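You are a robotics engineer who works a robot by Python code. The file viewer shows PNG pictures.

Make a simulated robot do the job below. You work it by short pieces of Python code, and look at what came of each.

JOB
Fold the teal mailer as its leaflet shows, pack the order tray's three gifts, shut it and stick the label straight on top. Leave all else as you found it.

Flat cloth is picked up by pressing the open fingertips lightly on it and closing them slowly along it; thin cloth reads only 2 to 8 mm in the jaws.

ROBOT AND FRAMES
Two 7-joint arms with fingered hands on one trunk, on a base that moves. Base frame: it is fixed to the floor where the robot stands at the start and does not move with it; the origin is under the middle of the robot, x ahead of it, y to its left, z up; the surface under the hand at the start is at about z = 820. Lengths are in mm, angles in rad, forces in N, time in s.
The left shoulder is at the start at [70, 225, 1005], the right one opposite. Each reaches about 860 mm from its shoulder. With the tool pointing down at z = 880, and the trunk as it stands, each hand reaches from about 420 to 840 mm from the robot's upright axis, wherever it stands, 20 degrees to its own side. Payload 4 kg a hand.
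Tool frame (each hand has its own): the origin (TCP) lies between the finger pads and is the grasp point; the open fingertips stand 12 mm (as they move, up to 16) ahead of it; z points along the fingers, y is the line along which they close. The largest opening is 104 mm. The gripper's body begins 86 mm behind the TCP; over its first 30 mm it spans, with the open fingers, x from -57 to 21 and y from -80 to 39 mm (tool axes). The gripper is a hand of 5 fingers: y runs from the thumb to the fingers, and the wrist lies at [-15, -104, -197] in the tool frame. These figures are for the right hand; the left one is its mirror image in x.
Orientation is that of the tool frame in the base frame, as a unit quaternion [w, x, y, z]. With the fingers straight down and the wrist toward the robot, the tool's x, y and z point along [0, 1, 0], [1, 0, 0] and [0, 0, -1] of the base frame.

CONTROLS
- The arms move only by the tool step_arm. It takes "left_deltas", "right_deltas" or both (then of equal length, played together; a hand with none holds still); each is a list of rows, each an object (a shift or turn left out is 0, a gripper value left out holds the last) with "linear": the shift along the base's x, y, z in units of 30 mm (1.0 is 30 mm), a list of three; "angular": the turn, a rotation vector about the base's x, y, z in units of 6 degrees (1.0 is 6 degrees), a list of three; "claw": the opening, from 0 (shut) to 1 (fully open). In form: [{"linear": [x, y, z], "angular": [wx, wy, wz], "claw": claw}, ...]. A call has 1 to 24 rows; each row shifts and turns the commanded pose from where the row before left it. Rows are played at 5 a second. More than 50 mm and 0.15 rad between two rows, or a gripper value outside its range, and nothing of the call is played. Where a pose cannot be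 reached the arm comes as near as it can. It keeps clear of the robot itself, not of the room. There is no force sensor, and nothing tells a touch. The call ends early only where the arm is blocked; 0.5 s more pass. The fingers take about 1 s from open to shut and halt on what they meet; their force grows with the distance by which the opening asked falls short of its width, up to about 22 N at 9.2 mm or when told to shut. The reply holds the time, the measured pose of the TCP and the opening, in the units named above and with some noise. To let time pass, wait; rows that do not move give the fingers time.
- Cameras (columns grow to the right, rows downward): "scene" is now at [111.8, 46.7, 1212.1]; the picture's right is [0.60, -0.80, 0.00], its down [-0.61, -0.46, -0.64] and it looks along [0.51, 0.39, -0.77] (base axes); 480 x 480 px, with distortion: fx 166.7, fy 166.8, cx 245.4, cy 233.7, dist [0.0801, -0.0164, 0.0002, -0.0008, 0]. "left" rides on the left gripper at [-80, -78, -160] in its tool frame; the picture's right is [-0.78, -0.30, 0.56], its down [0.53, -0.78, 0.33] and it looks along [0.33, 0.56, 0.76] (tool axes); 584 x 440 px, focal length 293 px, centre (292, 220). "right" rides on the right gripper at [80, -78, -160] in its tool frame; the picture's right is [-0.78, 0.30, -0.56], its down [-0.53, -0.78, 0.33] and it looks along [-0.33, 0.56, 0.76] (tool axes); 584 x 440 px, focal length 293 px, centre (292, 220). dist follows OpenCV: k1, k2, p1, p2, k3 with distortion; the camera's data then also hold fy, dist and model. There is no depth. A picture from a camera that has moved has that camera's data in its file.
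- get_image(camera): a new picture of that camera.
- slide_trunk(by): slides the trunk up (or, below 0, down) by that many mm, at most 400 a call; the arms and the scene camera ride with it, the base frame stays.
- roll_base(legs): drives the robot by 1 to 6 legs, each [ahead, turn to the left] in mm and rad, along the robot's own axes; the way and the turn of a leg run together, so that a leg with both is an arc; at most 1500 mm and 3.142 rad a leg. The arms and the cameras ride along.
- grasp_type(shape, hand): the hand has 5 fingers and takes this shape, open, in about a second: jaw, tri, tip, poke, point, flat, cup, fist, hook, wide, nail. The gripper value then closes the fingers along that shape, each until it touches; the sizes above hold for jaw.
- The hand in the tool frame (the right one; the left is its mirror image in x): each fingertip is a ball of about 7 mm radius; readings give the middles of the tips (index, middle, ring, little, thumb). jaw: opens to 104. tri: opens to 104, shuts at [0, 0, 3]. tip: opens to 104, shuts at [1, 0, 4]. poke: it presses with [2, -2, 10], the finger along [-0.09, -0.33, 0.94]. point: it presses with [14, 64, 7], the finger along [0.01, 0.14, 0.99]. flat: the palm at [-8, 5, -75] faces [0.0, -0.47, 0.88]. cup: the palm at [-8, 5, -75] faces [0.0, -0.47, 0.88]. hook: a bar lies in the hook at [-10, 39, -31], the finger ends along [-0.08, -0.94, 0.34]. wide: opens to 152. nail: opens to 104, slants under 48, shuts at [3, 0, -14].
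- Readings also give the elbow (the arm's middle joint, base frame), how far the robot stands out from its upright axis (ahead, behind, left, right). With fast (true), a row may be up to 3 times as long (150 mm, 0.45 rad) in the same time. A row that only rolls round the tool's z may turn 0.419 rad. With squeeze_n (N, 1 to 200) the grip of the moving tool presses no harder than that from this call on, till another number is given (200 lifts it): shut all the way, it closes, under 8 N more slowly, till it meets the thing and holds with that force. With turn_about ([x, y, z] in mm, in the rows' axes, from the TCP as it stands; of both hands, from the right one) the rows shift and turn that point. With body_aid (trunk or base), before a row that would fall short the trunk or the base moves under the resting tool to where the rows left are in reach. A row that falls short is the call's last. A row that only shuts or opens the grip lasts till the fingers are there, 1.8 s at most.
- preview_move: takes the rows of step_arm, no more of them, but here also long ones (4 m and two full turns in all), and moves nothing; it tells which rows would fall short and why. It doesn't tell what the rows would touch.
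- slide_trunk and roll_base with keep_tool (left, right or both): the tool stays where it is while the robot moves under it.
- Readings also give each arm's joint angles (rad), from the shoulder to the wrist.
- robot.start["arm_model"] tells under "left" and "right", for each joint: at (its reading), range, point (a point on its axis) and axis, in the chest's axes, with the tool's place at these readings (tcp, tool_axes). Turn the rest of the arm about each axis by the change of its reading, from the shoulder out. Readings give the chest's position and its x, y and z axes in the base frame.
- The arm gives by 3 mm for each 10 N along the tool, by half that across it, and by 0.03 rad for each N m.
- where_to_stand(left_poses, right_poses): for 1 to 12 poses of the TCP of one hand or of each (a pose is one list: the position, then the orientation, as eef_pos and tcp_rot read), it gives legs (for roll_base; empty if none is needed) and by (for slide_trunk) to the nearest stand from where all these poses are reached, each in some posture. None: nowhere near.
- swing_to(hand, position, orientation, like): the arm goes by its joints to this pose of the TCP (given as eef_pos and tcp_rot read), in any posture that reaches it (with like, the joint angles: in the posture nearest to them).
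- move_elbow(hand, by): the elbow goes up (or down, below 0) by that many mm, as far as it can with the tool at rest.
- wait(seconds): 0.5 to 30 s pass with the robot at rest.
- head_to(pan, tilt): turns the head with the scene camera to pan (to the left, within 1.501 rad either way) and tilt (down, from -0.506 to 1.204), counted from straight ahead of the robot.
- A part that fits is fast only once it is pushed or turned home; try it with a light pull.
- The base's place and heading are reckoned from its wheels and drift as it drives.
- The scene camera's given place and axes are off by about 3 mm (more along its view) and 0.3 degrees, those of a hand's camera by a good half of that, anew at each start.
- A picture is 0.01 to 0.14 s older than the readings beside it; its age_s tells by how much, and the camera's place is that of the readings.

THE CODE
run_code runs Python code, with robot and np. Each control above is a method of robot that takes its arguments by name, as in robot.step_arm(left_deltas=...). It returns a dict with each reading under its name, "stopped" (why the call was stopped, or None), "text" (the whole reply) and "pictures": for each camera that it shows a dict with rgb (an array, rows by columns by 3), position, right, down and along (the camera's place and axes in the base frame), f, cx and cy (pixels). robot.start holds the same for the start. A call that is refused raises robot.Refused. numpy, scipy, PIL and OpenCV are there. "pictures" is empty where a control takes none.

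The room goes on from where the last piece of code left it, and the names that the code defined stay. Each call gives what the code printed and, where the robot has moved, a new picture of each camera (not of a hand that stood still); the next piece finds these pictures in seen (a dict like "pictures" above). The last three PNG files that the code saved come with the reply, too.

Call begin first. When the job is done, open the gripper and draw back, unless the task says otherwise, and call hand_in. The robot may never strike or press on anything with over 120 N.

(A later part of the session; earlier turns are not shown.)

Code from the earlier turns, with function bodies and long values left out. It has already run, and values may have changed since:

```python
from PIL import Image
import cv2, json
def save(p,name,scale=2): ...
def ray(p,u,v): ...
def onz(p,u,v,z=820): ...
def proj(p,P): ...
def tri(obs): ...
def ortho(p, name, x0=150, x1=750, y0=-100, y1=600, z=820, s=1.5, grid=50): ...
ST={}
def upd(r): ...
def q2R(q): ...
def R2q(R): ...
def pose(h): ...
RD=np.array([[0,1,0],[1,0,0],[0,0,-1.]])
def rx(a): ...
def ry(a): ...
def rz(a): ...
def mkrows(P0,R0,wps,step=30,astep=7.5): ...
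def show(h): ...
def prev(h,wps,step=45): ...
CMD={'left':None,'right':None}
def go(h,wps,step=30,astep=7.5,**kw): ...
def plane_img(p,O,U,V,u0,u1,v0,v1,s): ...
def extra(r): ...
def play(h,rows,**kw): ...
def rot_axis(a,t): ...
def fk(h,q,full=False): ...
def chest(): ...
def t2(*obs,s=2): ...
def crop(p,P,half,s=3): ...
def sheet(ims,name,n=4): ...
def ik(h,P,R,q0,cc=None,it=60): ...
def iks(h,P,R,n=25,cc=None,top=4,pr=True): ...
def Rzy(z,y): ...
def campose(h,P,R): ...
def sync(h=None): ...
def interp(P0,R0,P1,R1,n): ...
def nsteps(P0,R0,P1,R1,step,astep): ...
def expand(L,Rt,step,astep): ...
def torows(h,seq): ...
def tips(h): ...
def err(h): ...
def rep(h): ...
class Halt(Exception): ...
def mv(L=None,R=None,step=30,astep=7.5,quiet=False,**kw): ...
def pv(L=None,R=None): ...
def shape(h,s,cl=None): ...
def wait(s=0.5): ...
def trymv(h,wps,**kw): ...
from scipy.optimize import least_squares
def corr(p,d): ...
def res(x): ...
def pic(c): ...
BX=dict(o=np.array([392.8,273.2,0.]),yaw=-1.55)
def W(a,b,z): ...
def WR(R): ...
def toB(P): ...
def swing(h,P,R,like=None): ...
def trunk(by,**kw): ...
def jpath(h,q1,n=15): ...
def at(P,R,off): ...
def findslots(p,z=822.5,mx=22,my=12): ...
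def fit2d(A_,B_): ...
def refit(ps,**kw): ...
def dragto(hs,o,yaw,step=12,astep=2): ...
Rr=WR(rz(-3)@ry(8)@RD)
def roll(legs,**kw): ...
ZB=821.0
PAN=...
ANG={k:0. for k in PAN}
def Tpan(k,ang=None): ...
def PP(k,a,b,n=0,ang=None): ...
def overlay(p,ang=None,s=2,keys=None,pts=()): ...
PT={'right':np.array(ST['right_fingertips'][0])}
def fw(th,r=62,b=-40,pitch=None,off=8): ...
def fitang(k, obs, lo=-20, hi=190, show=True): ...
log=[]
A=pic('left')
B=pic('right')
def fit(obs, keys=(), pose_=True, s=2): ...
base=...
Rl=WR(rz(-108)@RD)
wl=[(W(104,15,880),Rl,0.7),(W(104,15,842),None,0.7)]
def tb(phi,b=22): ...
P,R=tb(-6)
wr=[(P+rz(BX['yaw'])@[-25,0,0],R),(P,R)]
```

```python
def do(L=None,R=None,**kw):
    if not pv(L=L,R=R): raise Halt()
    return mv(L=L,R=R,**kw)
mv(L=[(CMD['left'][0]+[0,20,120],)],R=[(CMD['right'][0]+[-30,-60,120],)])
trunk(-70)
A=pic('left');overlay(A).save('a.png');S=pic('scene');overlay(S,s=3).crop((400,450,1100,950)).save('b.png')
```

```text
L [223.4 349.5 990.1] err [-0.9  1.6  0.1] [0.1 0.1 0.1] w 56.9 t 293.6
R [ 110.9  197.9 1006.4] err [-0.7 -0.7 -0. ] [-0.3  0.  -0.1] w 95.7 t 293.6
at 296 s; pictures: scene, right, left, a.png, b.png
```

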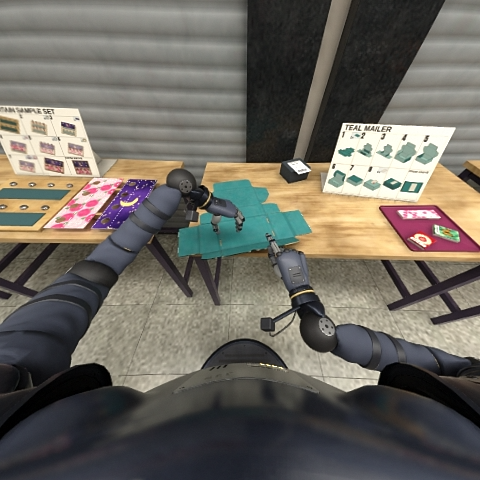

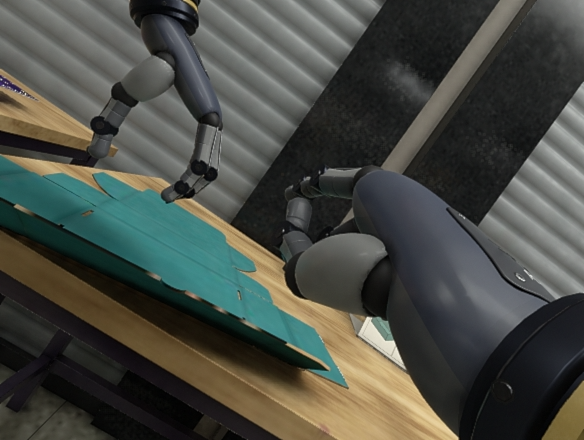

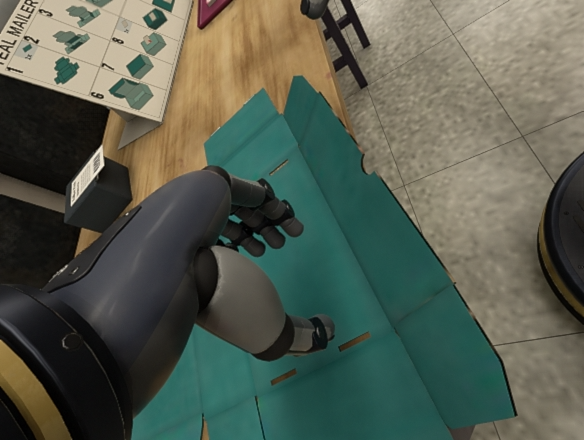

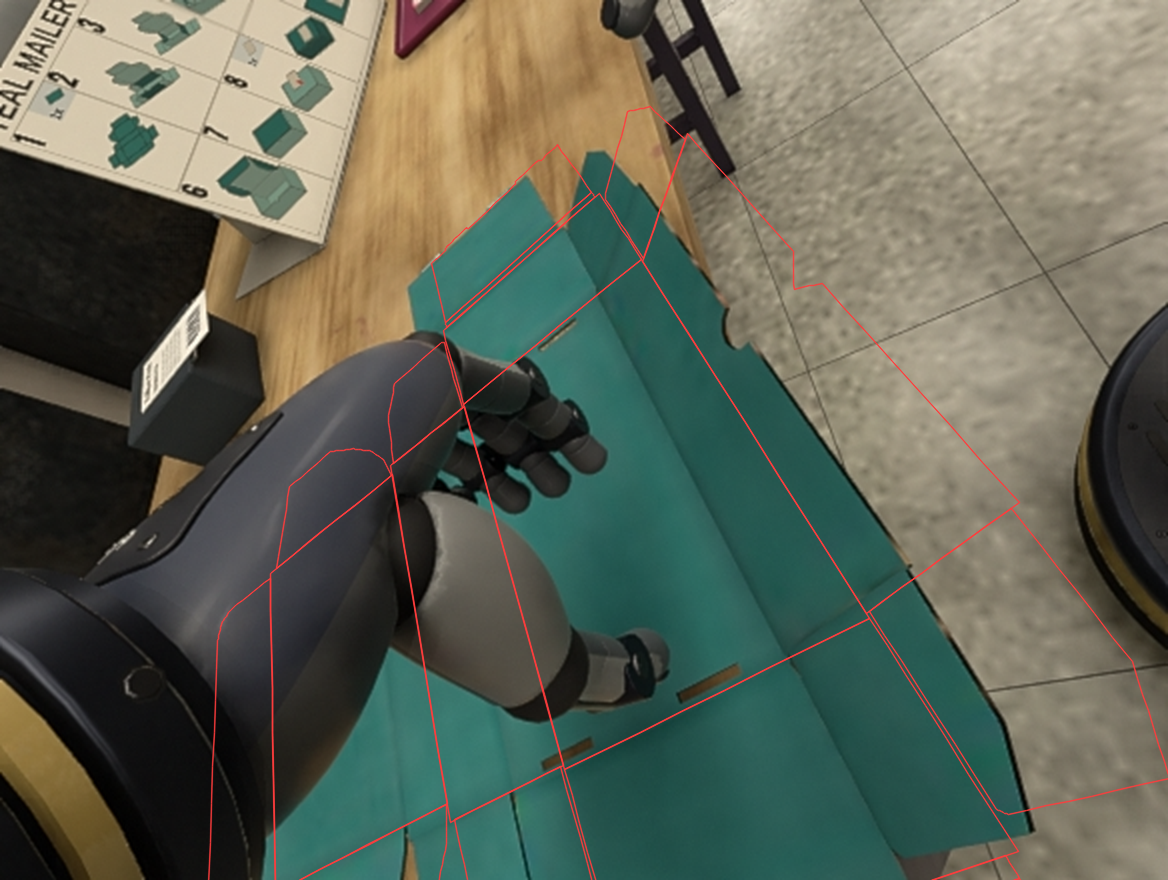

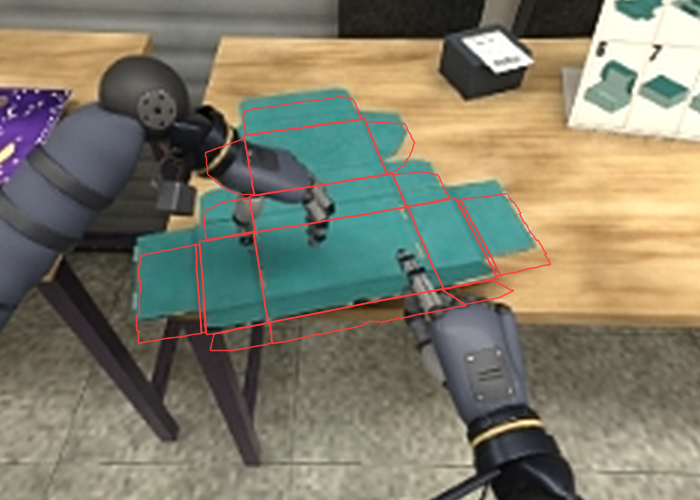

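```python
fit([(A,'base',-40.3,113.9,709,683),(A,'base',40.3,113.9,567,753),(A,'base',-40.3,-113.9,558,335),(A,'base',-78,118,790,660),(A,'front',-155,117,911,566),(A,'front',-155,11,752,343)],['front'])
roll([[60,0]])
refit([pic('left')])
Rl=WR(rz(-108)@RD)
wl=[(W(104,15,900),Rl,0.7),(W(104,15,842),None,0.7)]
do(L=wl);mv(L=[(W(104,15,828),)],step=4)
refit([pic('left')])
print(toB(tips('left')).round(1),toB(campose('left',*pose('left'))['position']).round())
```

```text
o [300.1 282.8] yaw 11.3 {'front': np.float64(40.0)} res [1.5 1.1 0.4 0.9 0.3 2.2]
base [-229.9, 292.7, -0.011]
slots [0, 1, 3] [298.7 283.9] 11.98 res 0.9
PV ['every row is in reach']
L [396.9 320.  842.6] err [-0.4 -0.2  0.6] [-0.2  0.1 -0.2] w 73.6 t 299.6
L [396.4 319.5 835. ] err [-0.9 -0.7  7. ] [-0.4 -0.3 -0.3] w 73.1 t 300.9
slots [0, 2, 3] [300.7 284.5] 11.75 res 1.0
[[ 81.3 -24.5 830.9]
 [ 98.2 -28.6 832.2]
 [112.9 -35.4 835.9]
 [126.8 -40.1 848.2]
 [115.2  57.4 831.3]] [ 48. 115. 994.]
at 301 s; pictures: scene, right, left
```

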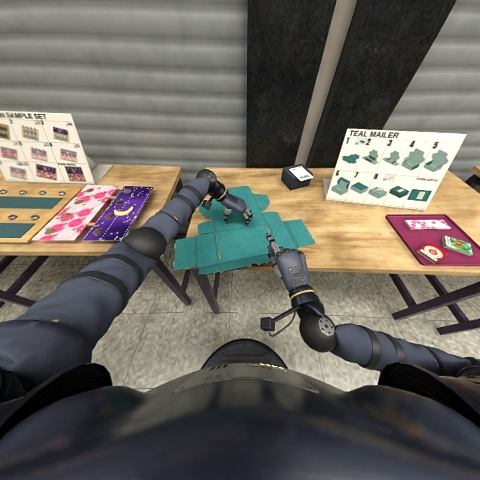

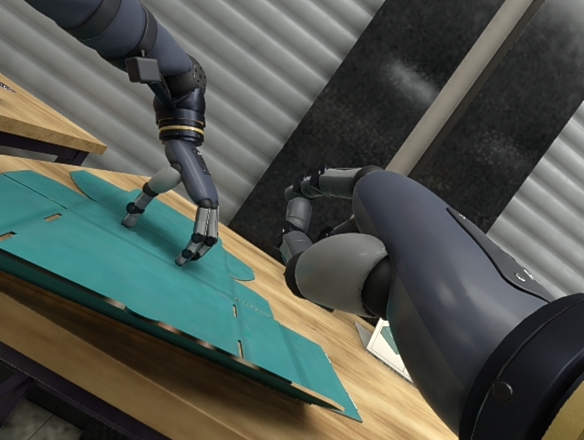

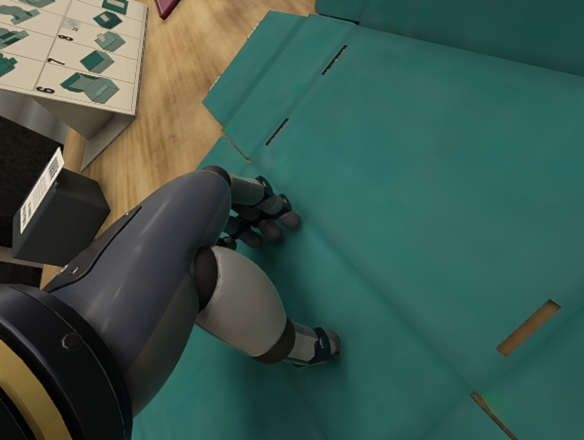

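```python
mv(L=[(W(104,15,840),),(W(110,15,840),),(W(110,15,828),)],step=5)
P,R=tb(-4.5)
wr=[(P+rz(BX['yaw'])@[-45,0,70],R),(P+rz(BX['yaw'])@[-45,0,0],R),(P,R)]
assert pv(R=wr+[tb(x) for x in (0,20,40,52)])
mv(R=wr);mv(R=[tb(x) for x in (0,5,10,15,20,25)],step=15);wait();rep('left')
```

```text
L [405.3 321.  834.5] err [-0.1 -0.6  6.5] [-0.5 -0.3 -0.3] w 73.0 t 302.7
PV ['every row is in reach']
R [142.3 261.6 789.6] err [ 2.1  0.6 -0.1] [-0.2 -0.1  0.3] w 95.7 t 305.7
R [177.1 267.1 887.5] err [ 2.2 -1.2  1.1] [-0.2 -0.1  0.3] w 0.0 t 308.6
L [405.5 321.  834.6] err [ 0.1 -0.6  6.6] [-0.4 -0.2 -0.3] w 71.2 t 309.1
at 309 s; pictures: scene, right, left
```

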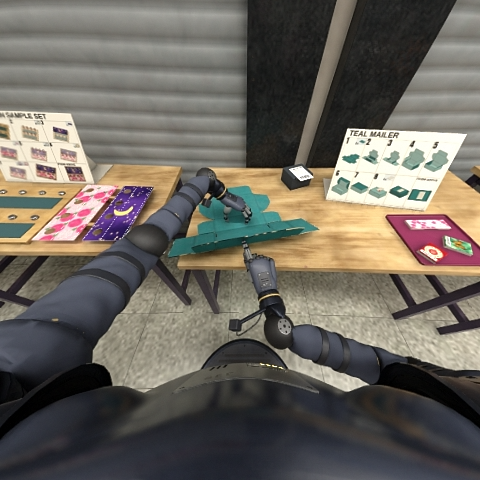

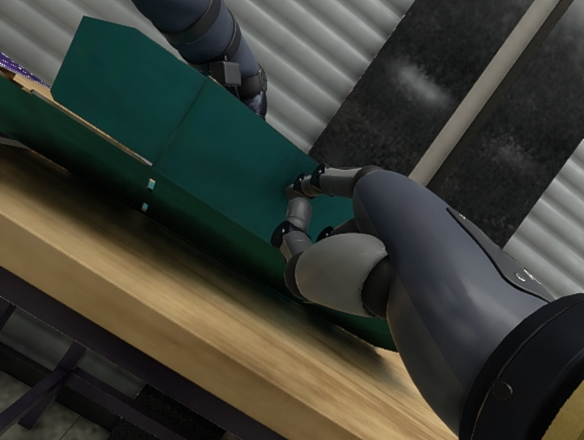

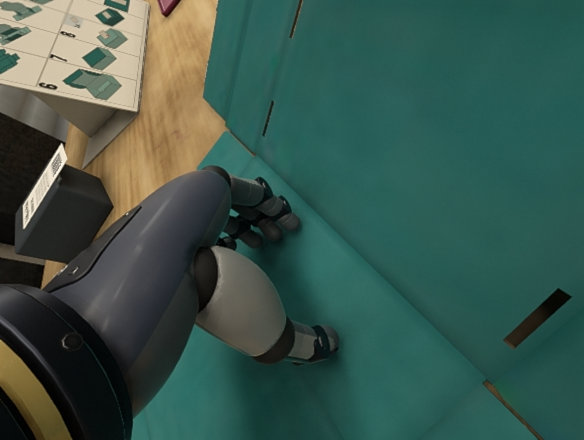

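```python
mv(R=[tb(x) for x in (30,35,40,45,49)],step=15);wait();rep('left')
save(pic('scene'),'a.png');save(pic('left'),'b.png',1.3)
mv(R=[tb(x) for x in (42,35,28,20,12)],step=15);mv(R=[(CMD['right'][0]+[-50,-30,0],)]);wait()
```

```text
R [237.  279.5 944.3] err [ 1.9 -1.3  0.4] [-0.2 -0.1  0.4] w 96.0 t 311.4
L [405.5 321.  834.6] err [ 0.1 -0.6  6.6] [-0.4 -0.2 -0.3] w 71.3 t 311.9
R [156.4 262.3 847.3] err [ 2.8 -1.5  1.2] [-0.2 -0.1  0.2] w 0.0 t 314.5
R [106.6 233.  848. ] err [ 3.  -0.8  1.9] [-0.2 -0.1  0.3] w 0.0 t 315.2
at 316 s; pictures: scene, right, a.png, b.png
```

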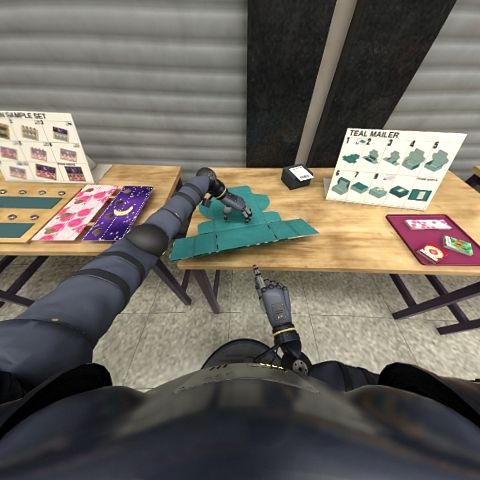

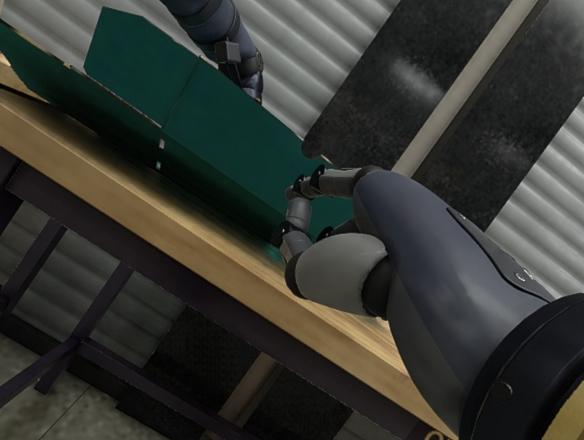

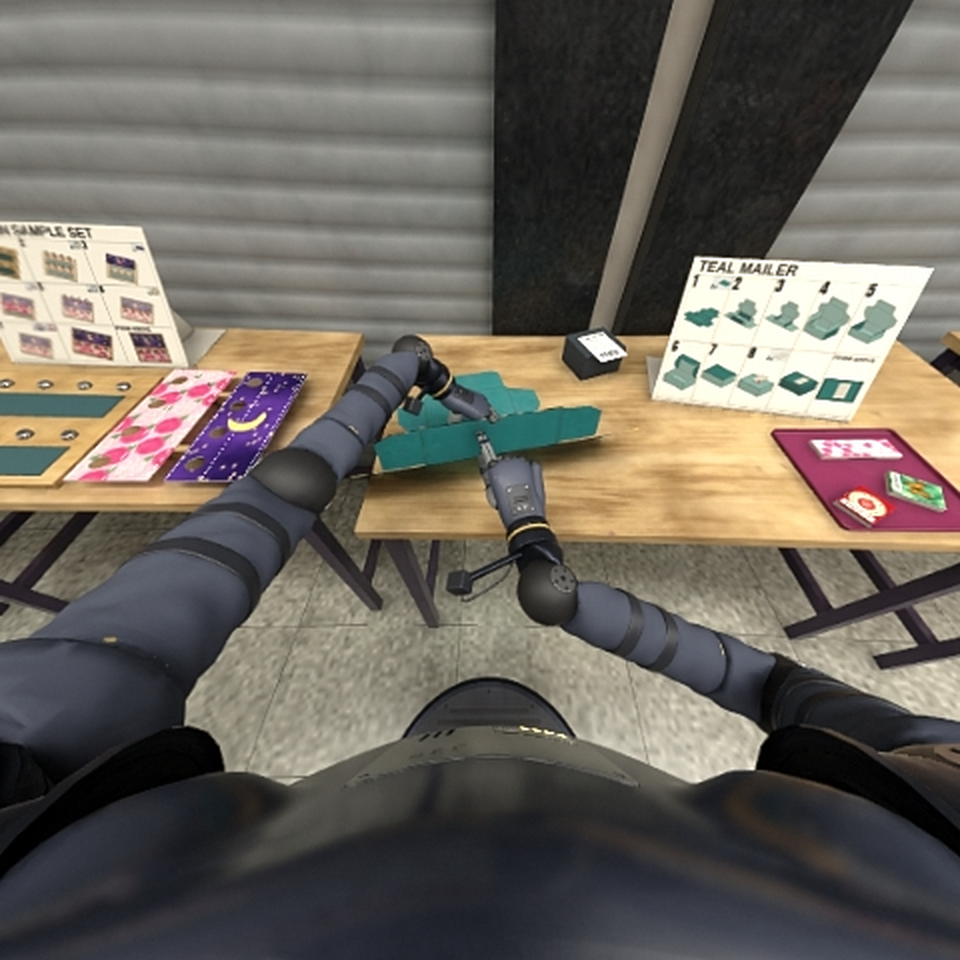

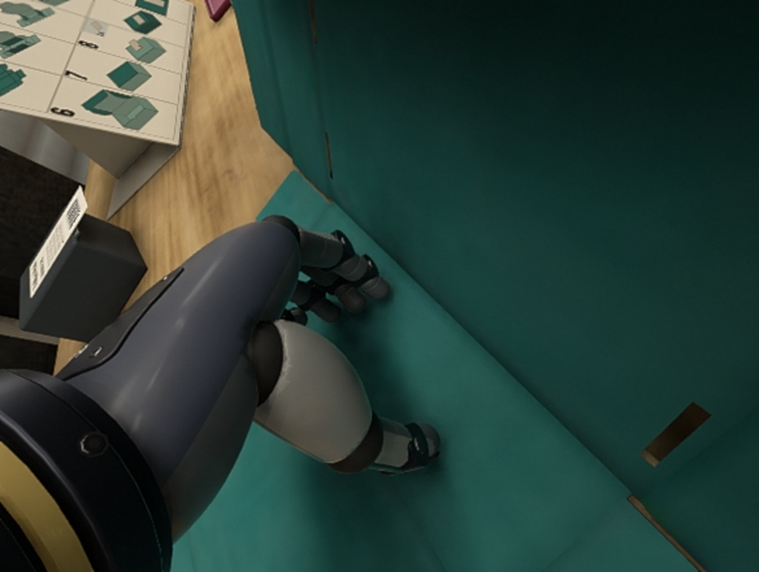

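```python
do(L=[(CMD['left'][0]+[0,0,70],),(W(140,300,990),WR(rz(-90)@RD))])
do(R=[(CMD['right'][0]+[0,-40,150],)])
shape('right','poke');shape('left','point');wait()
print(ST['right_fingertips'],ST['left_fingertips'])
PK={'right':np.array(ST['right_fingertips'][0])};PK['left']=PK['right']*[-1,1,1]
PT['left']=np.array(ST['left_fingertips'][0])
Rr=WR(rz(5)@ry(-19)@RD)
do(R=[(at(W(-30,0,990),Rr,PK['right']),Rr),(at(W(-30,0,880),Rr,PK['right']),)])
mv(R=[(at(W(-30,0,836),Rr,PK['right']),)],step=8);mv(R=[(at(W(-30,0,824),Rr,PK['right']),)],step=3);wait()
print(toB(tips('right')).round(1))
ANG['back']=22
refit([pic('left'),pic('right')])
A=pic('left');B=pic('right');overlay(A).save('a.png');overlay(B).save('b.png')
```

```text
PV ['every row is in reach']
L [376.2 607.1 989.5] err [-0.5  0.4 -0.5] [-0.2  0.1 -0. ] w 73.2 t 319.1
PV ["right hand would fall short: row 2, 3, 4 (row 2: the arm would meet the robot's body; short by 4.0 mm and 0.0 rad; the last pose is in reach with the trunk moved by 100.0 mm; with body_aid the robot looks for a place from which the rows are in reach)"]
Traceback (most recent call last):
  File "code50", line 3, in <module>
    do(R=[(CMD['right'][0]+[0,-40,150],)])
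    ~~^^^^^^^^^^^^^^^^^^^^^^^^^^^^^^^^^^^^
  File "code46", line 3, in do
    if not pv(L=L,R=R): raise Halt()
                        ^^^^^^^^^^^^
Halt
at 319 s; pictures: scene, left
```

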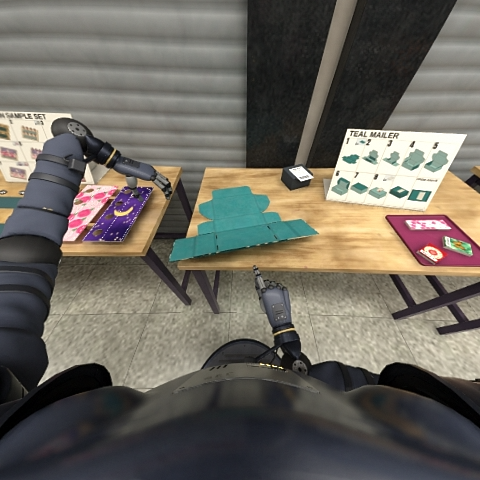

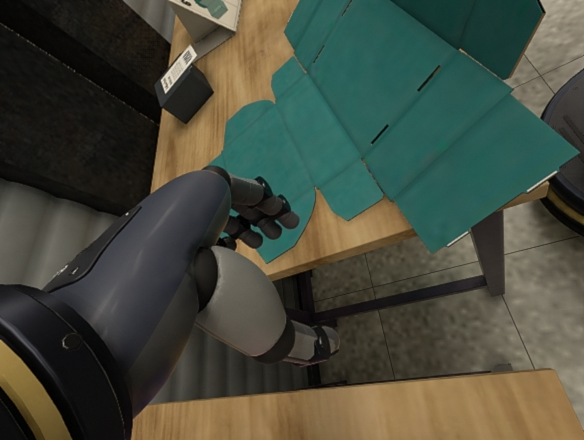

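```python
Rr=WR(rz(5)@ry(-19)@RD)
do(R=[([120,180,900],WR(ry(-30)@RD)),([170,190,1010],Rr)])
shape('right','poke');shape('left','point');wait()
print(ST['right_fingertips'],ST['left_fingertips'])
PK={'right':np.array(ST['right_fingertips'][0])};PK['left']=PK['right']*[-1,1,1]
PT['left']=np.array(ST['left_fingertips'][0])
do(R=[(at(W(-25,0,1000),Rr,PK['right']),Rr),(at(W(-25,0,885),Rr,PK['right']),)])
wait()
```

```text
PV ["right hand would fall short: row 2, 3, 4, 5, 6 (row 2: the arm would meet the robot's body; short by 11.0 mm and 0.052 rad; the last pose is in reach with the trunk moved by -150.0 mm; with body_aid the robot looks for a place from which the rows are in reach)"]
Traceback (most recent call last):
  File "code51", line 3, in <module>
    do(R=[([120,180,900],WR(ry(-30)@RD)),([170,190,1010],Rr)])
    ~~^^^^^^^^^^^^^^^^^^^^^^^^^^^^^^^^^^^^^^^^^^^^^^^^^^^^^^^^
  File "code46", line 3, in do
    if not pv(L=L,R=R): raise Halt()
                        ^^^^^^^^^^^^
Halt
at 319 s; pictures: scene
```

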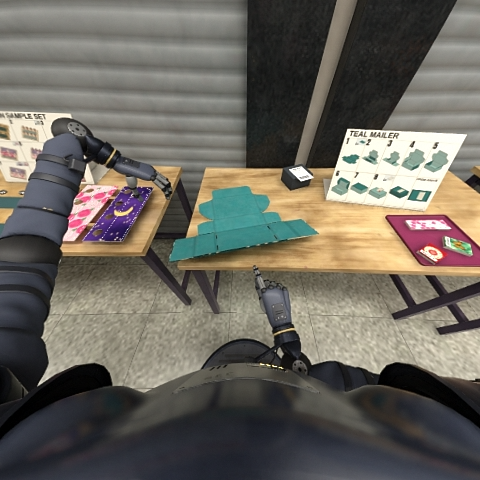

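```python
show('right')
opts=[[([135,120,870],WR(rz(15)@ry(-45)@RD)),([170,100,1010],WR(rz(15)@ry(-30)@RD)),([230,150,1010],Rr)],
      [([140,200,900],None),([200,200,990],None),([230,180,1010],Rr)]]
for o in opts:
    if pv(R=o): mv(R=o);break
else: raise Halt()
shape('right','poke');shape('left','point');wait()
print(ST['right_fingertips'],ST['left_fingertips'])
PK={'right':np.array(ST['right_fingertips'][0])};PK['left']=PK['right']*[-1,1,1]
PT['left']=np.array(ST['left_fingertips'][0])
do(R=[(at(W(-25,0,1000),Rr,PK['right']),Rr),(at(W(-25,0,885),Rr,PK['right']),)])
wait()
```

```text
right P [107.8 232.5 846.1] y [0.6  0.13 0.79] z [ 0.77  0.16 -0.62] w 0.0 q [-0.05  0.69 -1.3   2.22 -1.44 -1.14  1.58] el [-173.4, -126.8, 915.8]
PV ['right hand would fall short: row 5, 6, 7, 8 (row 5: joint 4 at its end (1 is at the shoulder); short by 29.0 mm and 0.052 rad; another posture of the arm reaches the last pose; with body_aid the robot looks for a place from which the rows are in reach)']
PV ['right hand would fall short: row 5, 6, 7, 8, 9, 10 (row 5: joint 4 at its end (1 is at the shoulder); short by 31.0 mm and 0.0 rad; another posture of the arm reaches the last pose; with body_aid the robot looks for a place from which the rows are in reach)']
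Traceback (most recent call last):
  File "code52", line 7, in <module>
    else: raise Halt()
          ^^^^^^^^^^^^
Halt
at 319 s; pictures: scene
```

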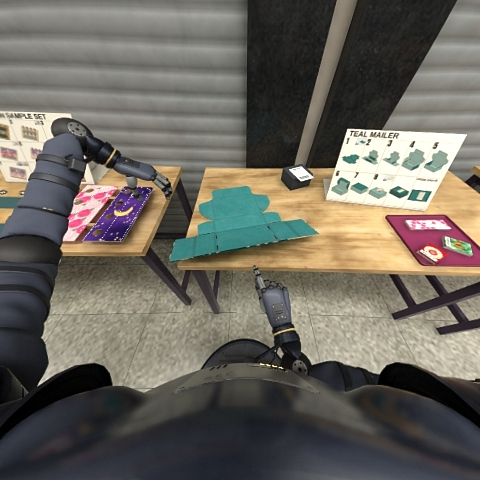

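```python
roll([[0,-0.35]])
shape('right','poke');shape('left','point');wait();sync()
print(ST['right_fingertips'],ST['left_fingertips'])
PK={'right':np.array(ST['right_fingertips'][0])};PK['left']=PK['right']*[-1,1,1]
PT['left']=np.array(ST['left_fingertips'][0])
upd(robot.head_to(pan=0.35,tilt=0.85))
do(L=[(W(170,260,1000),WR(rz(-80)@ry(-20)@RD))])
show('right')
opts=[[([150,100,870],rz(10)@ry(-45)@RD),([220,170,980],WR(rz(5)@ry(-30)@RD)),(at(W(-25,0,985),Rr,PK['right']),Rr)],
      [([170,60,900],rz(10)@ry(-45)@RD),([280,100,985],WR(rz(5)@ry(-30)@RD)),(at(W(-25,0,985),Rr,PK['right']),Rr)]]
for o in opts: pv(R=o)
print(PP('base',-78,-119),W(-105,-188,0))
```

```text
base [-230.7, 290.5, -0.355]
[[4.6, -10.3, -1.0], [-9.4, -4.0, -47.4], [-25.4, -7.3, -54.7], [-37.2, -8.0, -62.4], [16.1, 9.4, -39.4]] [[-14.2, 63.3, -0.7], [10.6, -7.3, -58.4], [26.2, -10.5, -61.2], [35.8, -9.4, -66.1], [-17.5, 30.4, -26.3]]
PV ['every row is in reach']
L [ 414.2  575.4 1003.3] err [-0.   1.7  3.3] [-0.2  0.1  0. ] w 96.2 t 328.2
right P [ 68.  123.6 847.3] y [ 0.61 -0.09  0.79] z [ 0.78 -0.11 -0.62] w 0.0 q [-0.05  0.68 -1.3   2.23 -1.44 -1.14  1.58] el [-317.5, -119.4, 907.4]
PV ['every row is in reach']
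PV ['every row is in reach']
[248.60935306 152.12964646 821.        ] [236.22743592  79.07700703   0.        ]
at 328 s; pictures: scene, right, left
```

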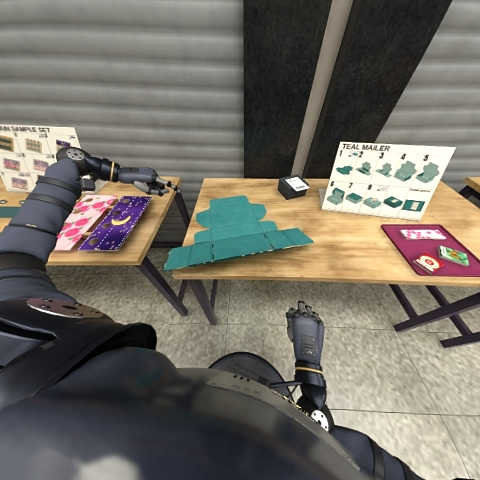

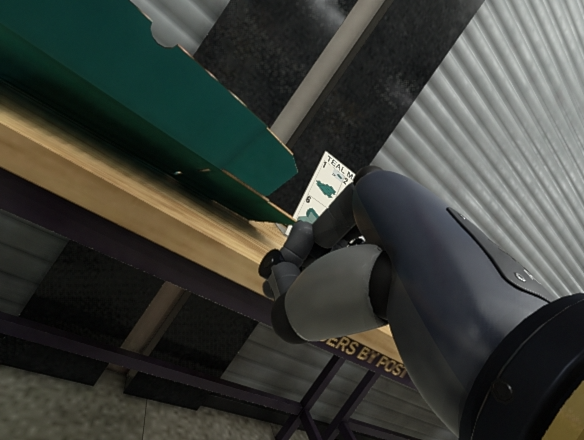

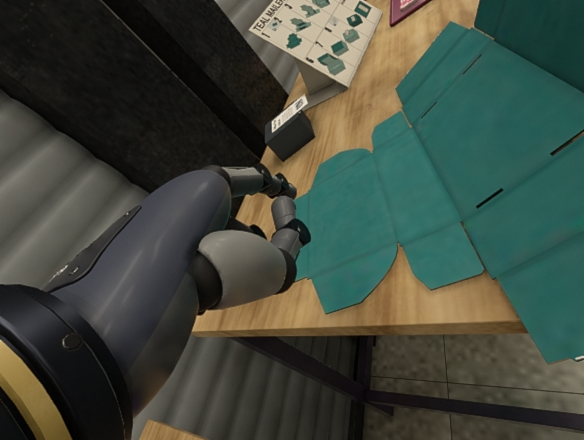

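```python
do(R=[([140,100,890],rz(10)@ry(-45)@RD,1.0),([175,120,990],WR(rz(5)@ry(-30)@RD)),(at(W(-25,0,990),Rr,PK['right']),Rr)])
wait();print(ST['right_fingertips']);PK['right']=np.array(ST['right_fingertips'][0])
do(R=[(at(W(-25,0,880),Rr,PK['right']),)])
mv(R=[(at(W(-28,0,836),Rr,PK['right']),)],step=8);mv(R=[(at(W(-28,0,824),Rr,PK['right']),)],step=3);wait()
print(toB(tips('right')).round(1))
ANG['back']=22
refit([pic('left'),pic('right')])
A=pic('left');B=pic('right');overlay(A).save('a.png');overlay(B).save('b.png')
```

```text
PV ['every row is in reach']
R [289.2 279.5 992.6] err [2.  1.6 0.2] [-0.2  0.1 -0.1] w 0.0 t 331.9
[[4.6, -10.3, -1.0], [-9.4, -4.0, -47.4], [-25.4, -7.3, -54.7], [-37.2, -8.0, -62.4], [16.1, 9.4, -39.4]]
PV ['every row is in reach']
R [288.5 279.1 884. ] err [1.3 1.2 1.6] [-0.1  0.1  0.1] w 0.0 t 334.4
R [284.9 277.5 839.5] err [0.6 0.2 1.1] [-0.2 -0.  -0.1] w 0.0 t 336.0
R [284.1 279.9 831.3] err [-0.2  2.6  4.9] [ 0.  -0.1  0.1] w 0.0 t 337.4
[[-25.9   2.4 828.2]
 [-35.4 -11.8 875. ]
 [-39.5 -28.2 880.8]
 [-41.6 -40.3 887.9]
 [-23.7  14.4 870.8]]
slots [0, 0, 1, 3] [299.2 286.8] 12.48 res 1.8
at 338 s; pictures: scene, right, a.png, b.png
```

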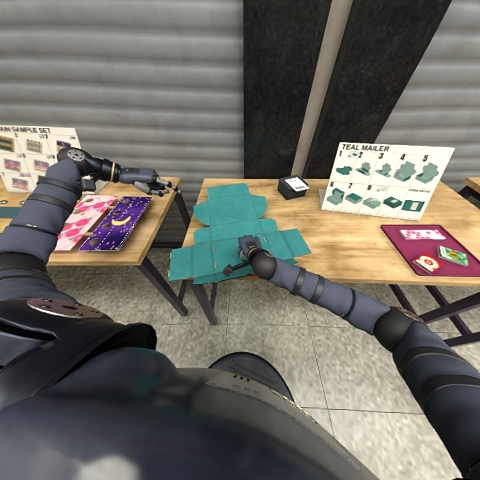

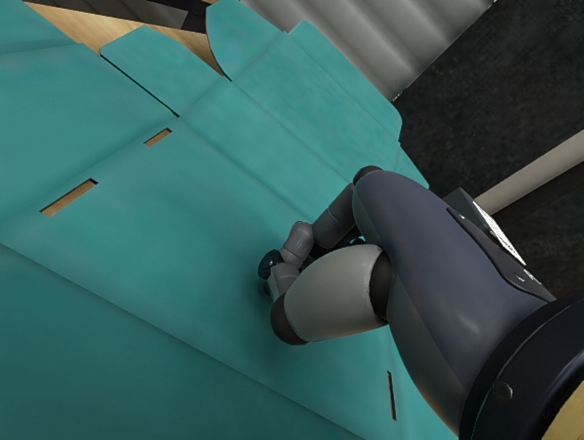

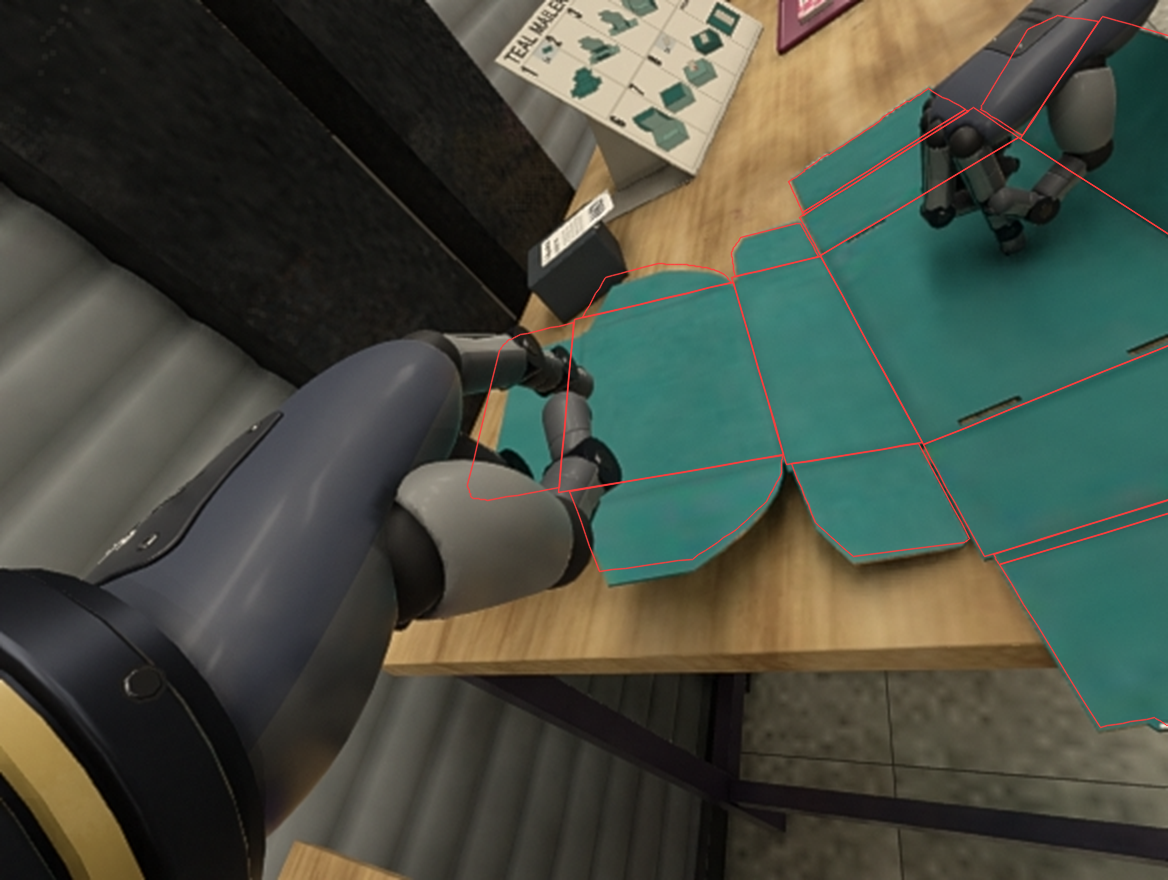

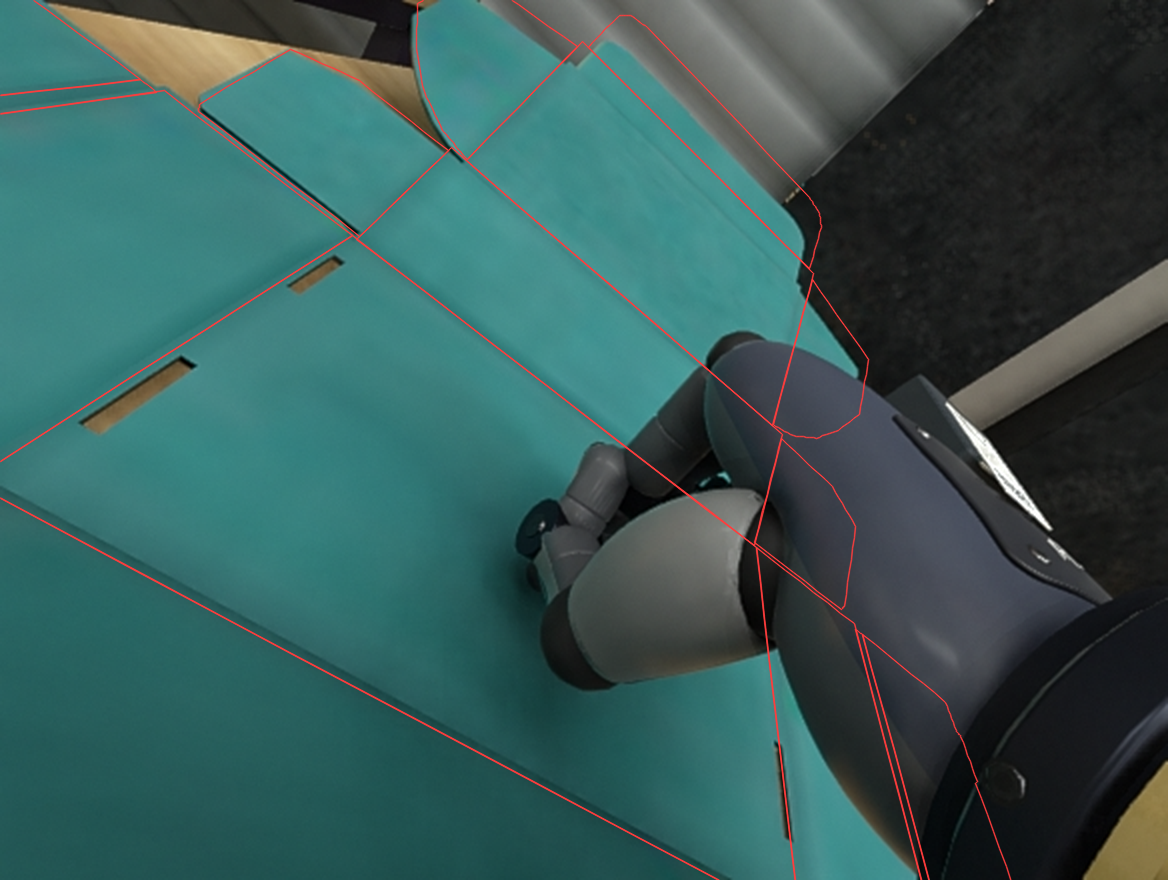

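```python
ANG['back']=21;ANG['lid']=-4
def bw(psi,b=153,r=167):
    t=np.radians(psi);pitch=np.interp(psi,[4,12,35,130],[37,40,58,58]);yaw=np.interp(psi,[4,60,130],[-78,-80,-90])
    R=WR(rz(yaw)@ry(-pitch)@RD);return at(W(78+r*np.cos(t),b,ZB+r*np.sin(t)),R,PT['left']),R
P,R=bw(4.5,200)
print('wrist',(P+R@[15,-104,-197]).round(),'cam',campose('left',P,R)['position'].round())
wl=[(P+[0,0,100],R),(P,R),bw(4.5)]
assert pv(L=wl+[bw(x) for x in (12,35,60,90,120)])
mv(L=wl[:2]);wait();save(pic('left'),'a.png',1.3)
mv(L=wl[2:],step=10);mv(L=[bw(x) for x in (8,12,18,25,35,45)],step=15);wait();rep('right')
```

```text
wrist [417. 776. 889.] cam [348. 698. 876.]
PV ['left hand would fall short: row 6 (row 6: the arm is stretched; short by 27.0 mm and 0.0 rad; another posture of the arm reaches the last pose; with body_aid the robot looks for a place from which the rows are in reach)']
Traceback (most recent call last):
  File "code55", line 9, in <module>
    assert pv(L=wl+[bw(x) for x in (12,35,60,90,120)])
           ~~^^^^^^^^^^^^^^^^^^^^^^^^^^^^^^^^^^^^^^^^^
AssertionError
at 338 s; pictures: scene
```

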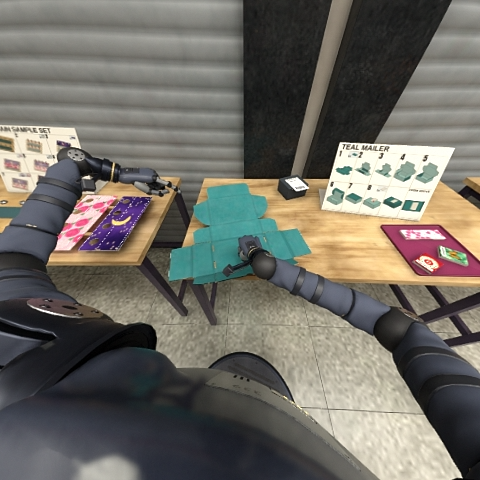

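```python
BODY=[((-15,-104,-197),42),((-14,-68,-160),33),((0,-28,-120),24),((-28,-28,-120),24),((5,5,-97),18),((-15,5,-97),18),((-38,2,-100),18),((80,-78,-160),30),((45,-95,-175),14),((8,-35,-85),19)]
MCP=np.array([(12,30,-76),(-10,32,-78),(-29,28,-81),(-46,22,-86)],float)
def balls(h,P=None,R=None,ft=None):
    if P is None: P,R=pose(h)
    m=np.array([1 if h=='right' else -1,1,1]);ft=np.array(ST[h+'_fingertips'] if ft is None else ft)*m
    B=[(np.array(c,float),r,'body%d'%i) for i,(c,r) in enumerate(BODY)]
    for i in range(4):
        t=ft[i];k=MCP[i];d=np.linalg.norm(t-k);L=[86,90,86,76][i]
        u=(t-k)/d;n=np.array([0,u[2],-u[1]]);n/=np.linalg.norm(n)
        hgt=np.sqrt(max(L*L-d*d,0))*0.45
        p1=k+u*d*(0.45 if d>65 else 0.15)+n*hgt;p2=k+u*d*0.76+n*hgt*0.68
        B+=[(k,12,'mcp%d'%i),(p1,10.5,'pip%d'%i),((k+p1)/2,10,'pp%d'%i),(p2,9.5,'dip%d'%i),((p1+p2)/2,9,'mp%d'%i),(t,7.5,'tip%d'%i)]
    t=ft[4];k=np.array([5,-35,-90.]);d=np.linalg.norm(t-k);u=(t-k)/d;n=np.array([0,-u[2],u[1]]);hgt=np.sqrt(max(112**2-d*d,0))*0.42
    B+=[(k+u*d*0.42+n*hgt,14,'tmcp'),(k+u*d*0.76+n*hgt*0.7,11,'tip_ip'),(t,8,'thumb')]
    return [(P+R@(c*m),r,n) for c,r,n in B]
def drawballs(im,p,B,s=2):
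    im=np.array(im)
    for c,r,n in B:
        z=(c-p['position'])@p['along']
        if z>30:
            u,v=(proj(p,c)+.5)*s-.5;cv2.circle(im,(int(u),int(v)),int(r*p['f']/z*s),(255,255,0),1,cv2.LINE_AA)
    return Image.fromarray(im)
drawballs(overlay(A,keys=['base']),A,balls('right')).save('a.png')
S=pic('scene');drawballs(overlay(S,s=4,keys=['base']),S,balls('right')+balls('left'),4).crop((200,500,1400,1250)).save('b.png')
```

```text
at 338 s; pictures: a.png, b.png
```

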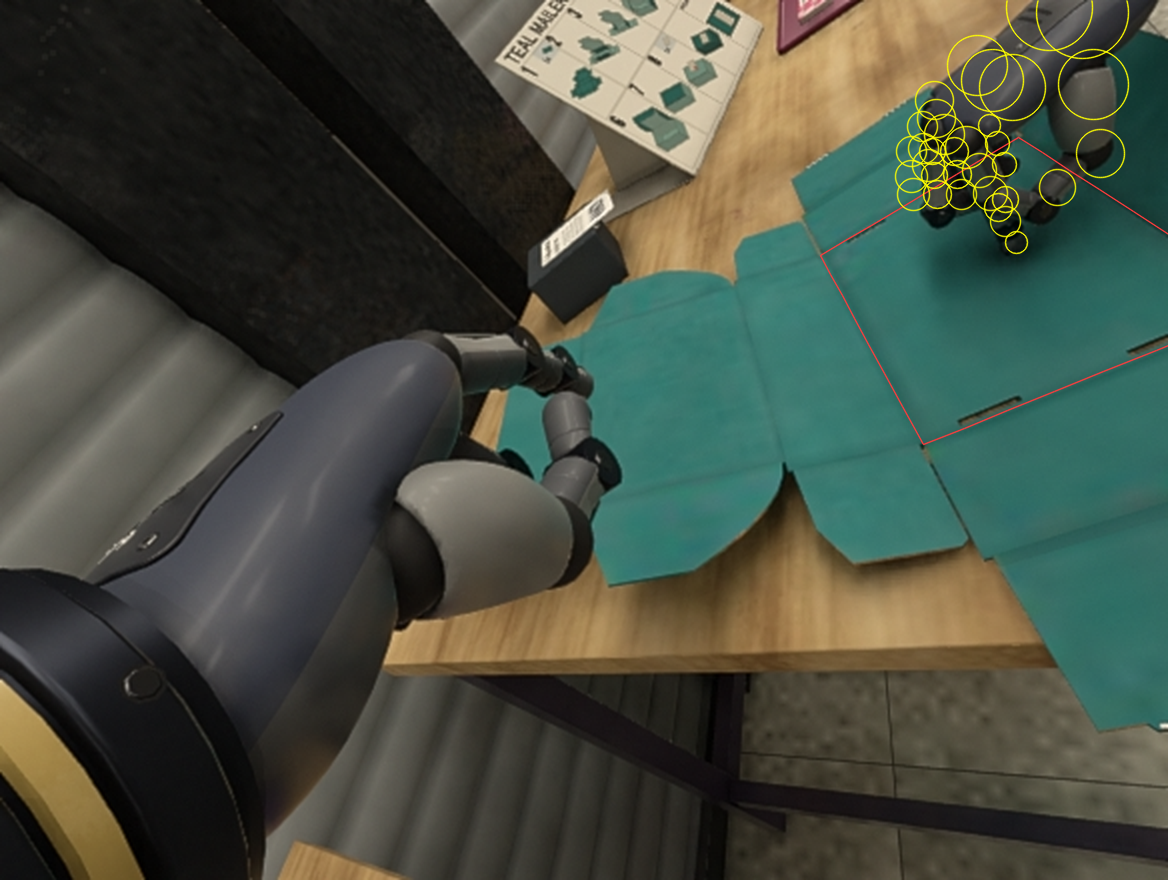

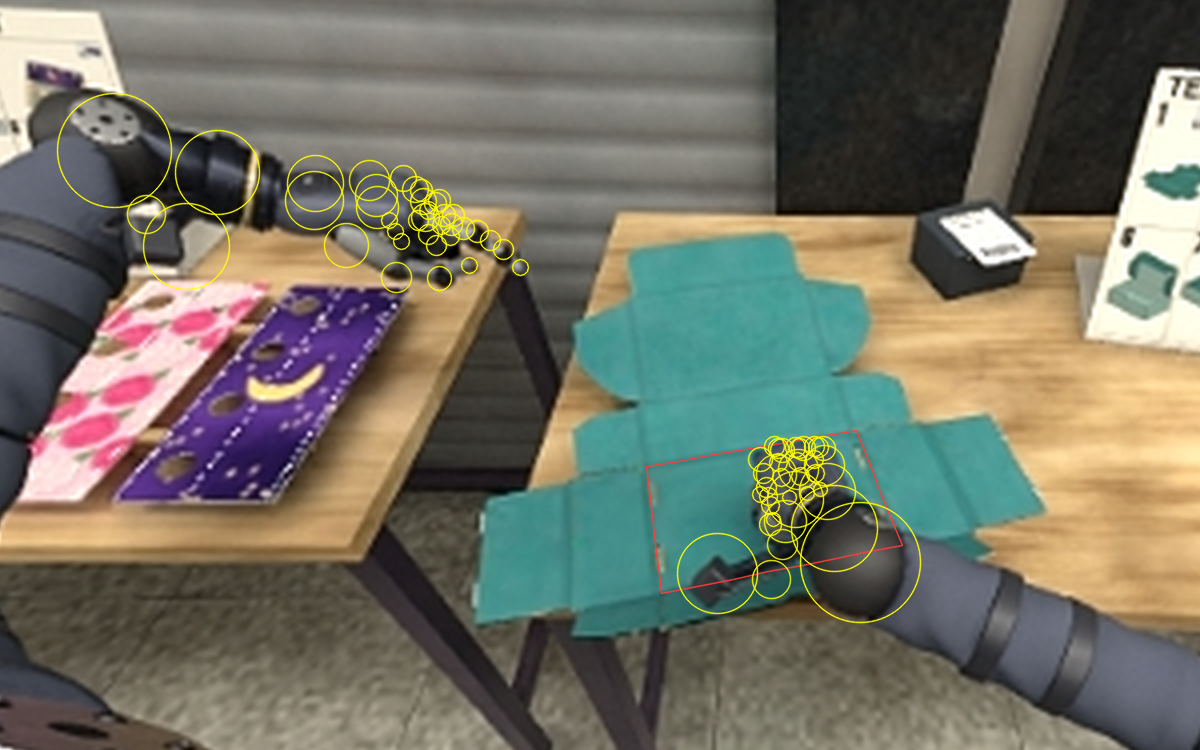

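```python
BODY[7]=((84,-85,-169),27);BODY[8]=((45,-90,-172),12)
def balls(h,P=None,R=None,ft=None):
    if P is None: P,R=pose(h)
    m=np.array([1 if h=='right' else -1,1,1]);ft=np.array(ST[h+'_fingertips'] if ft is None else ft)*m
    B=[(np.array(c,float),r,['wrist','cuff','palm','palm','palm','palm','palm','cam','camarm','thenar'][i]) for i,(c,r) in enumerate(BODY)]
    for i in range(4):
        t=ft[i];k=MCP[i];d=np.linalg.norm(t-k);L=[88,92,88,76][i]
        if d<62 and t[1]<5:
            p1=k+[0,0,[41,43,41,35][i]];p2=t+[0,15,13]
        else:
            u=(t-k)/d;n=np.array([0,u[2],-u[1]]);n/=np.linalg.norm(n);hgt=np.sqrt(max(L*L-d*d,0))*0.42
            p1=k+u*d*0.45+n*hgt;p2=k+u*d*0.76+n*hgt*0.68
        B+=[(k,12,'mcp%d'%i),(p1,10.5,'pip%d'%i),((k+p1)/2,10,'pp%d'%i),(p2,9.5,'dip%d'%i),((p1+p2)/2,9,'mp%d'%i),(t,7.5,'tip%d'%i)]
    t=ft[4];k=np.array([5,-35,-90.]);d=np.linalg.norm(t-k);u=(t-k)/d;n=np.array([0,-u[2],u[1]]);hgt=np.sqrt(max(108**2-d*d,0))*0.42
    B+=[(k+u*d*0.42+n*hgt,14,'tmcp'),(k+u*d*0.76+n*hgt*0.75,11,'tIP'),(t,8,'thumb')]
    return [(P+R@(c*m),r,n) for c,r,n in B]
def boxdist(c,lo,hi): return np.linalg.norm(np.maximum(0,np.maximum(np.array(lo)-c,c-np.array(hi))))
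ENV={'table':([180,-800,780],[850,537,820]),'next':([235,668,700],[900,2000,822]),'curtain':([245,700,800],[620,1200,850]),'printer':([600,-65,800],[780,90,897])}
def clear(h,P=None,R=None,ang=None,ft=None,lim=8,other=None,keys=None):
    out=[];B=balls(h,P,R,ft);T={k:Tpan(k,ang) for k in (keys or PAN)}
    for c,r,n in B:
        for k,(Rk,tk) in T.items():
            q=Rk.T@(c-tk)
            if abs(q[2])>r+lim+1: continue
            dd=max(0,-cv2.pointPolygonTest(np.array(PAN[k][3],np.float32),(float(q[0]),float(q[1])),True))
            d=np.hypot(dd,q[2])-r-1
            if d<lim: out.append((round(float(d)),n,k))
        for k,(lo,hi) in ENV.items():
            d=boxdist(c,lo,hi)-r
            if d<lim: out.append((round(float(d)),n,k))
        for c2,r2,n2 in (other or []):
            d=np.linalg.norm(c-c2)-r-r2
            if d<lim+12: out.append((round(float(d)),n,'other_'+n2))
    out.sort();return out[:7]
def bw(psi,b=152,r=168):
    t=np.radians(psi);inc=np.interp(psi,[8,35,130],[35,25,20]);fw_=np.interp(psi,[8,60,130],[22,15,5])
    ci,si=np.cos(np.radians(inc)),np.sin(np.radians(inc));f=np.radians(fw_)
    R=WR(Rzy([np.sin(f)*ci,-np.cos(f)*ci,-si],[np.cos(f),np.sin(f),np.interp(psi,[8,60,130],[0.35,0.35,0.9])]));return at(W(78+r*np.cos(t),b,ZB+r*np.sin(t)),R,PT['left']),R
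for psi in (8,20,40,60,90,120):
    A_=dict(ANG)
    if psi>15: A_.update(back=psi-8,lid=14,wL=12)
    P,R=bw(psi);print(psi,'wrist',(P+R@[15,-104,-197]).round(),clear('left',P,R,A_,other=balls('right')),'| R',clear('right',ang=A_))
P,R=bw(8,205);print(clear('left',P,R))
pv(L=[(P+[0,0,100],R),(P,R),bw(8)]+[bw(x) for x in (20,35,60,90,120)])
```

```text
8 wrist [264. 569. 896.] [(-9, 'mp3', 'table'), (-8, 'dip3', 'table'), (-8, 'tmcp', 'beL'), (-6, 'pip2', 'table'), (-6, 'pip3', 'table'), (-2, 'mp2', 'table'), (-2, 'tip3', 'table')] | R [(-1, 'tip0', 'base'), (1, 'tip0', 'table')]
20 wrist [256. 578. 913.] [(-10, 'dip0', 'wL'), (-1, 'mp0', 'wL'), (0, 'tip0', 'wL'), (4, 'thumb', 'wL'), (5, 'pip1', 'wL'), (8, 'tIP', 'wL')] | R [(-1, 'tip0', 'base'), (1, 'tip0', 'table')]
40 wrist [232. 587. 940.] [(-8, 'dip0', 'wL'), (-2, 'mp0', 'wL'), (0, 'tip0', 'wL'), (4, 'pip1', 'wL')] | R [(-1, 'tip0', 'base'), (1, 'tip0', 'table')]
60 wrist [194. 588. 973.] [(-6, 'dip0', 'wL'), (-2, 'mp0', 'wL'), (0, 'tip0', 'wL'), (7, 'pip1', 'wL')] | R [(-1, 'tip0', 'base'), (1, 'tip0', 'table')]
90 wrist [133. 603. 965.] [(-1, 'dip0', 'wL'), (0, 'tip0', 'wL'), (1, 'mp0', 'wL')] | R [(-1, 'tip0', 'base'), (1, 'tip0', 'table')]
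120 wrist [ 78. 612. 918.] [(0, 'tip0', 'wL'), (4, 'dip0', 'wL'), (7, 'mp0', 'wL')] | R [(-1, 'tip0', 'base'), (1, 'tip0', 'table')]
[]
PV ['every row is in reach']
at 338 s; pictures: scene
```

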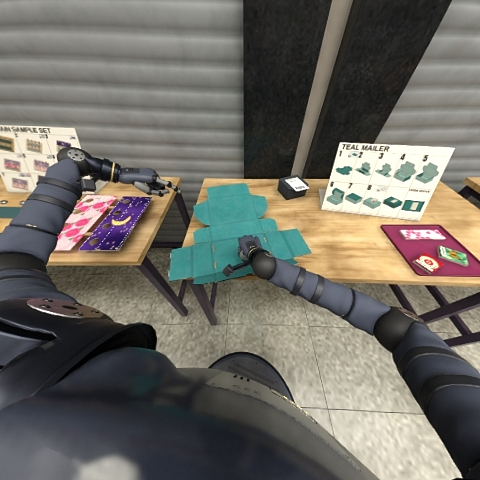

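```python
def bwp(psi,inc,fw_,up,b,r=168):
    t=np.radians(psi);ci,si=np.cos(np.radians(inc)),np.sin(np.radians(inc));f=np.radians(fw_)
    R=WR(Rzy([np.sin(f)*ci,-np.cos(f)*ci,-si],[np.cos(f),np.sin(f),up]));return at(W(78+r*np.cos(t),b,ZB+r*np.sin(t)),R,PT['left']),R
res_=[]
for psi in (8,10,12):
  for inc in (30,38,45):
    for fw_ in (0,10):
      for up in (0,0.35,0.8):
        P,R=bwp(psi,inc,fw_,up,156);c=clear('left',P,R,lim=15,keys=['wL','beL','siL','soL','lid'])
        res_.append((c[0][0] if c else 15,psi,inc,fw_,up,c[:3]))
res_.sort(key=lambda t:-t[0])
for x in res_[:8]: print(x)
```

```text
(3, 8, 38, 0, 0.35, [(3, 'pip2', 'table'), (3, 'thumb', 'wL'), (4, 'mp0', 'wL')])
(1, 8, 45, 0, 0.8, [(1, 'mp0', 'wL'), (5, 'pip0', 'wL'), (7, 'dip0', 'wL')])
(0, 8, 45, 10, 0.8, [(0, 'mp0', 'wL'), (3, 'pip0', 'wL'), (5, 'thumb', 'wL')])
(-1, 8, 38, 10, 0.35, [(-1, 'pip2', 'table'), (1, 'thumb', 'wL'), (2, 'mp2', 'table')])
(-1, 8, 38, 10, 0.8, [(-1, 'tmcp', 'table'), (3, 'dip1', 'table'), (3, 'pip2', 'table')])
(-1, 8, 45, 0, 0.35, [(-1, 'thumb', 'wL'), (0, 'mp0', 'wL'), (3, 'pip0', 'wL')])
(-1, 10, 30, 0, 0.35, [(-1, 'pip2', 'table'), (2, 'thumb', 'wL'), (3, 'mp2', 'table')])
(-1, 10, 38, 10, 0.8, [(-1, 'mp0', 'wL'), (2, 'dip0', 'wL'), (4, 'thumb', 'wL')])
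at 338 s; pictures: none, as the robot has not moved
```

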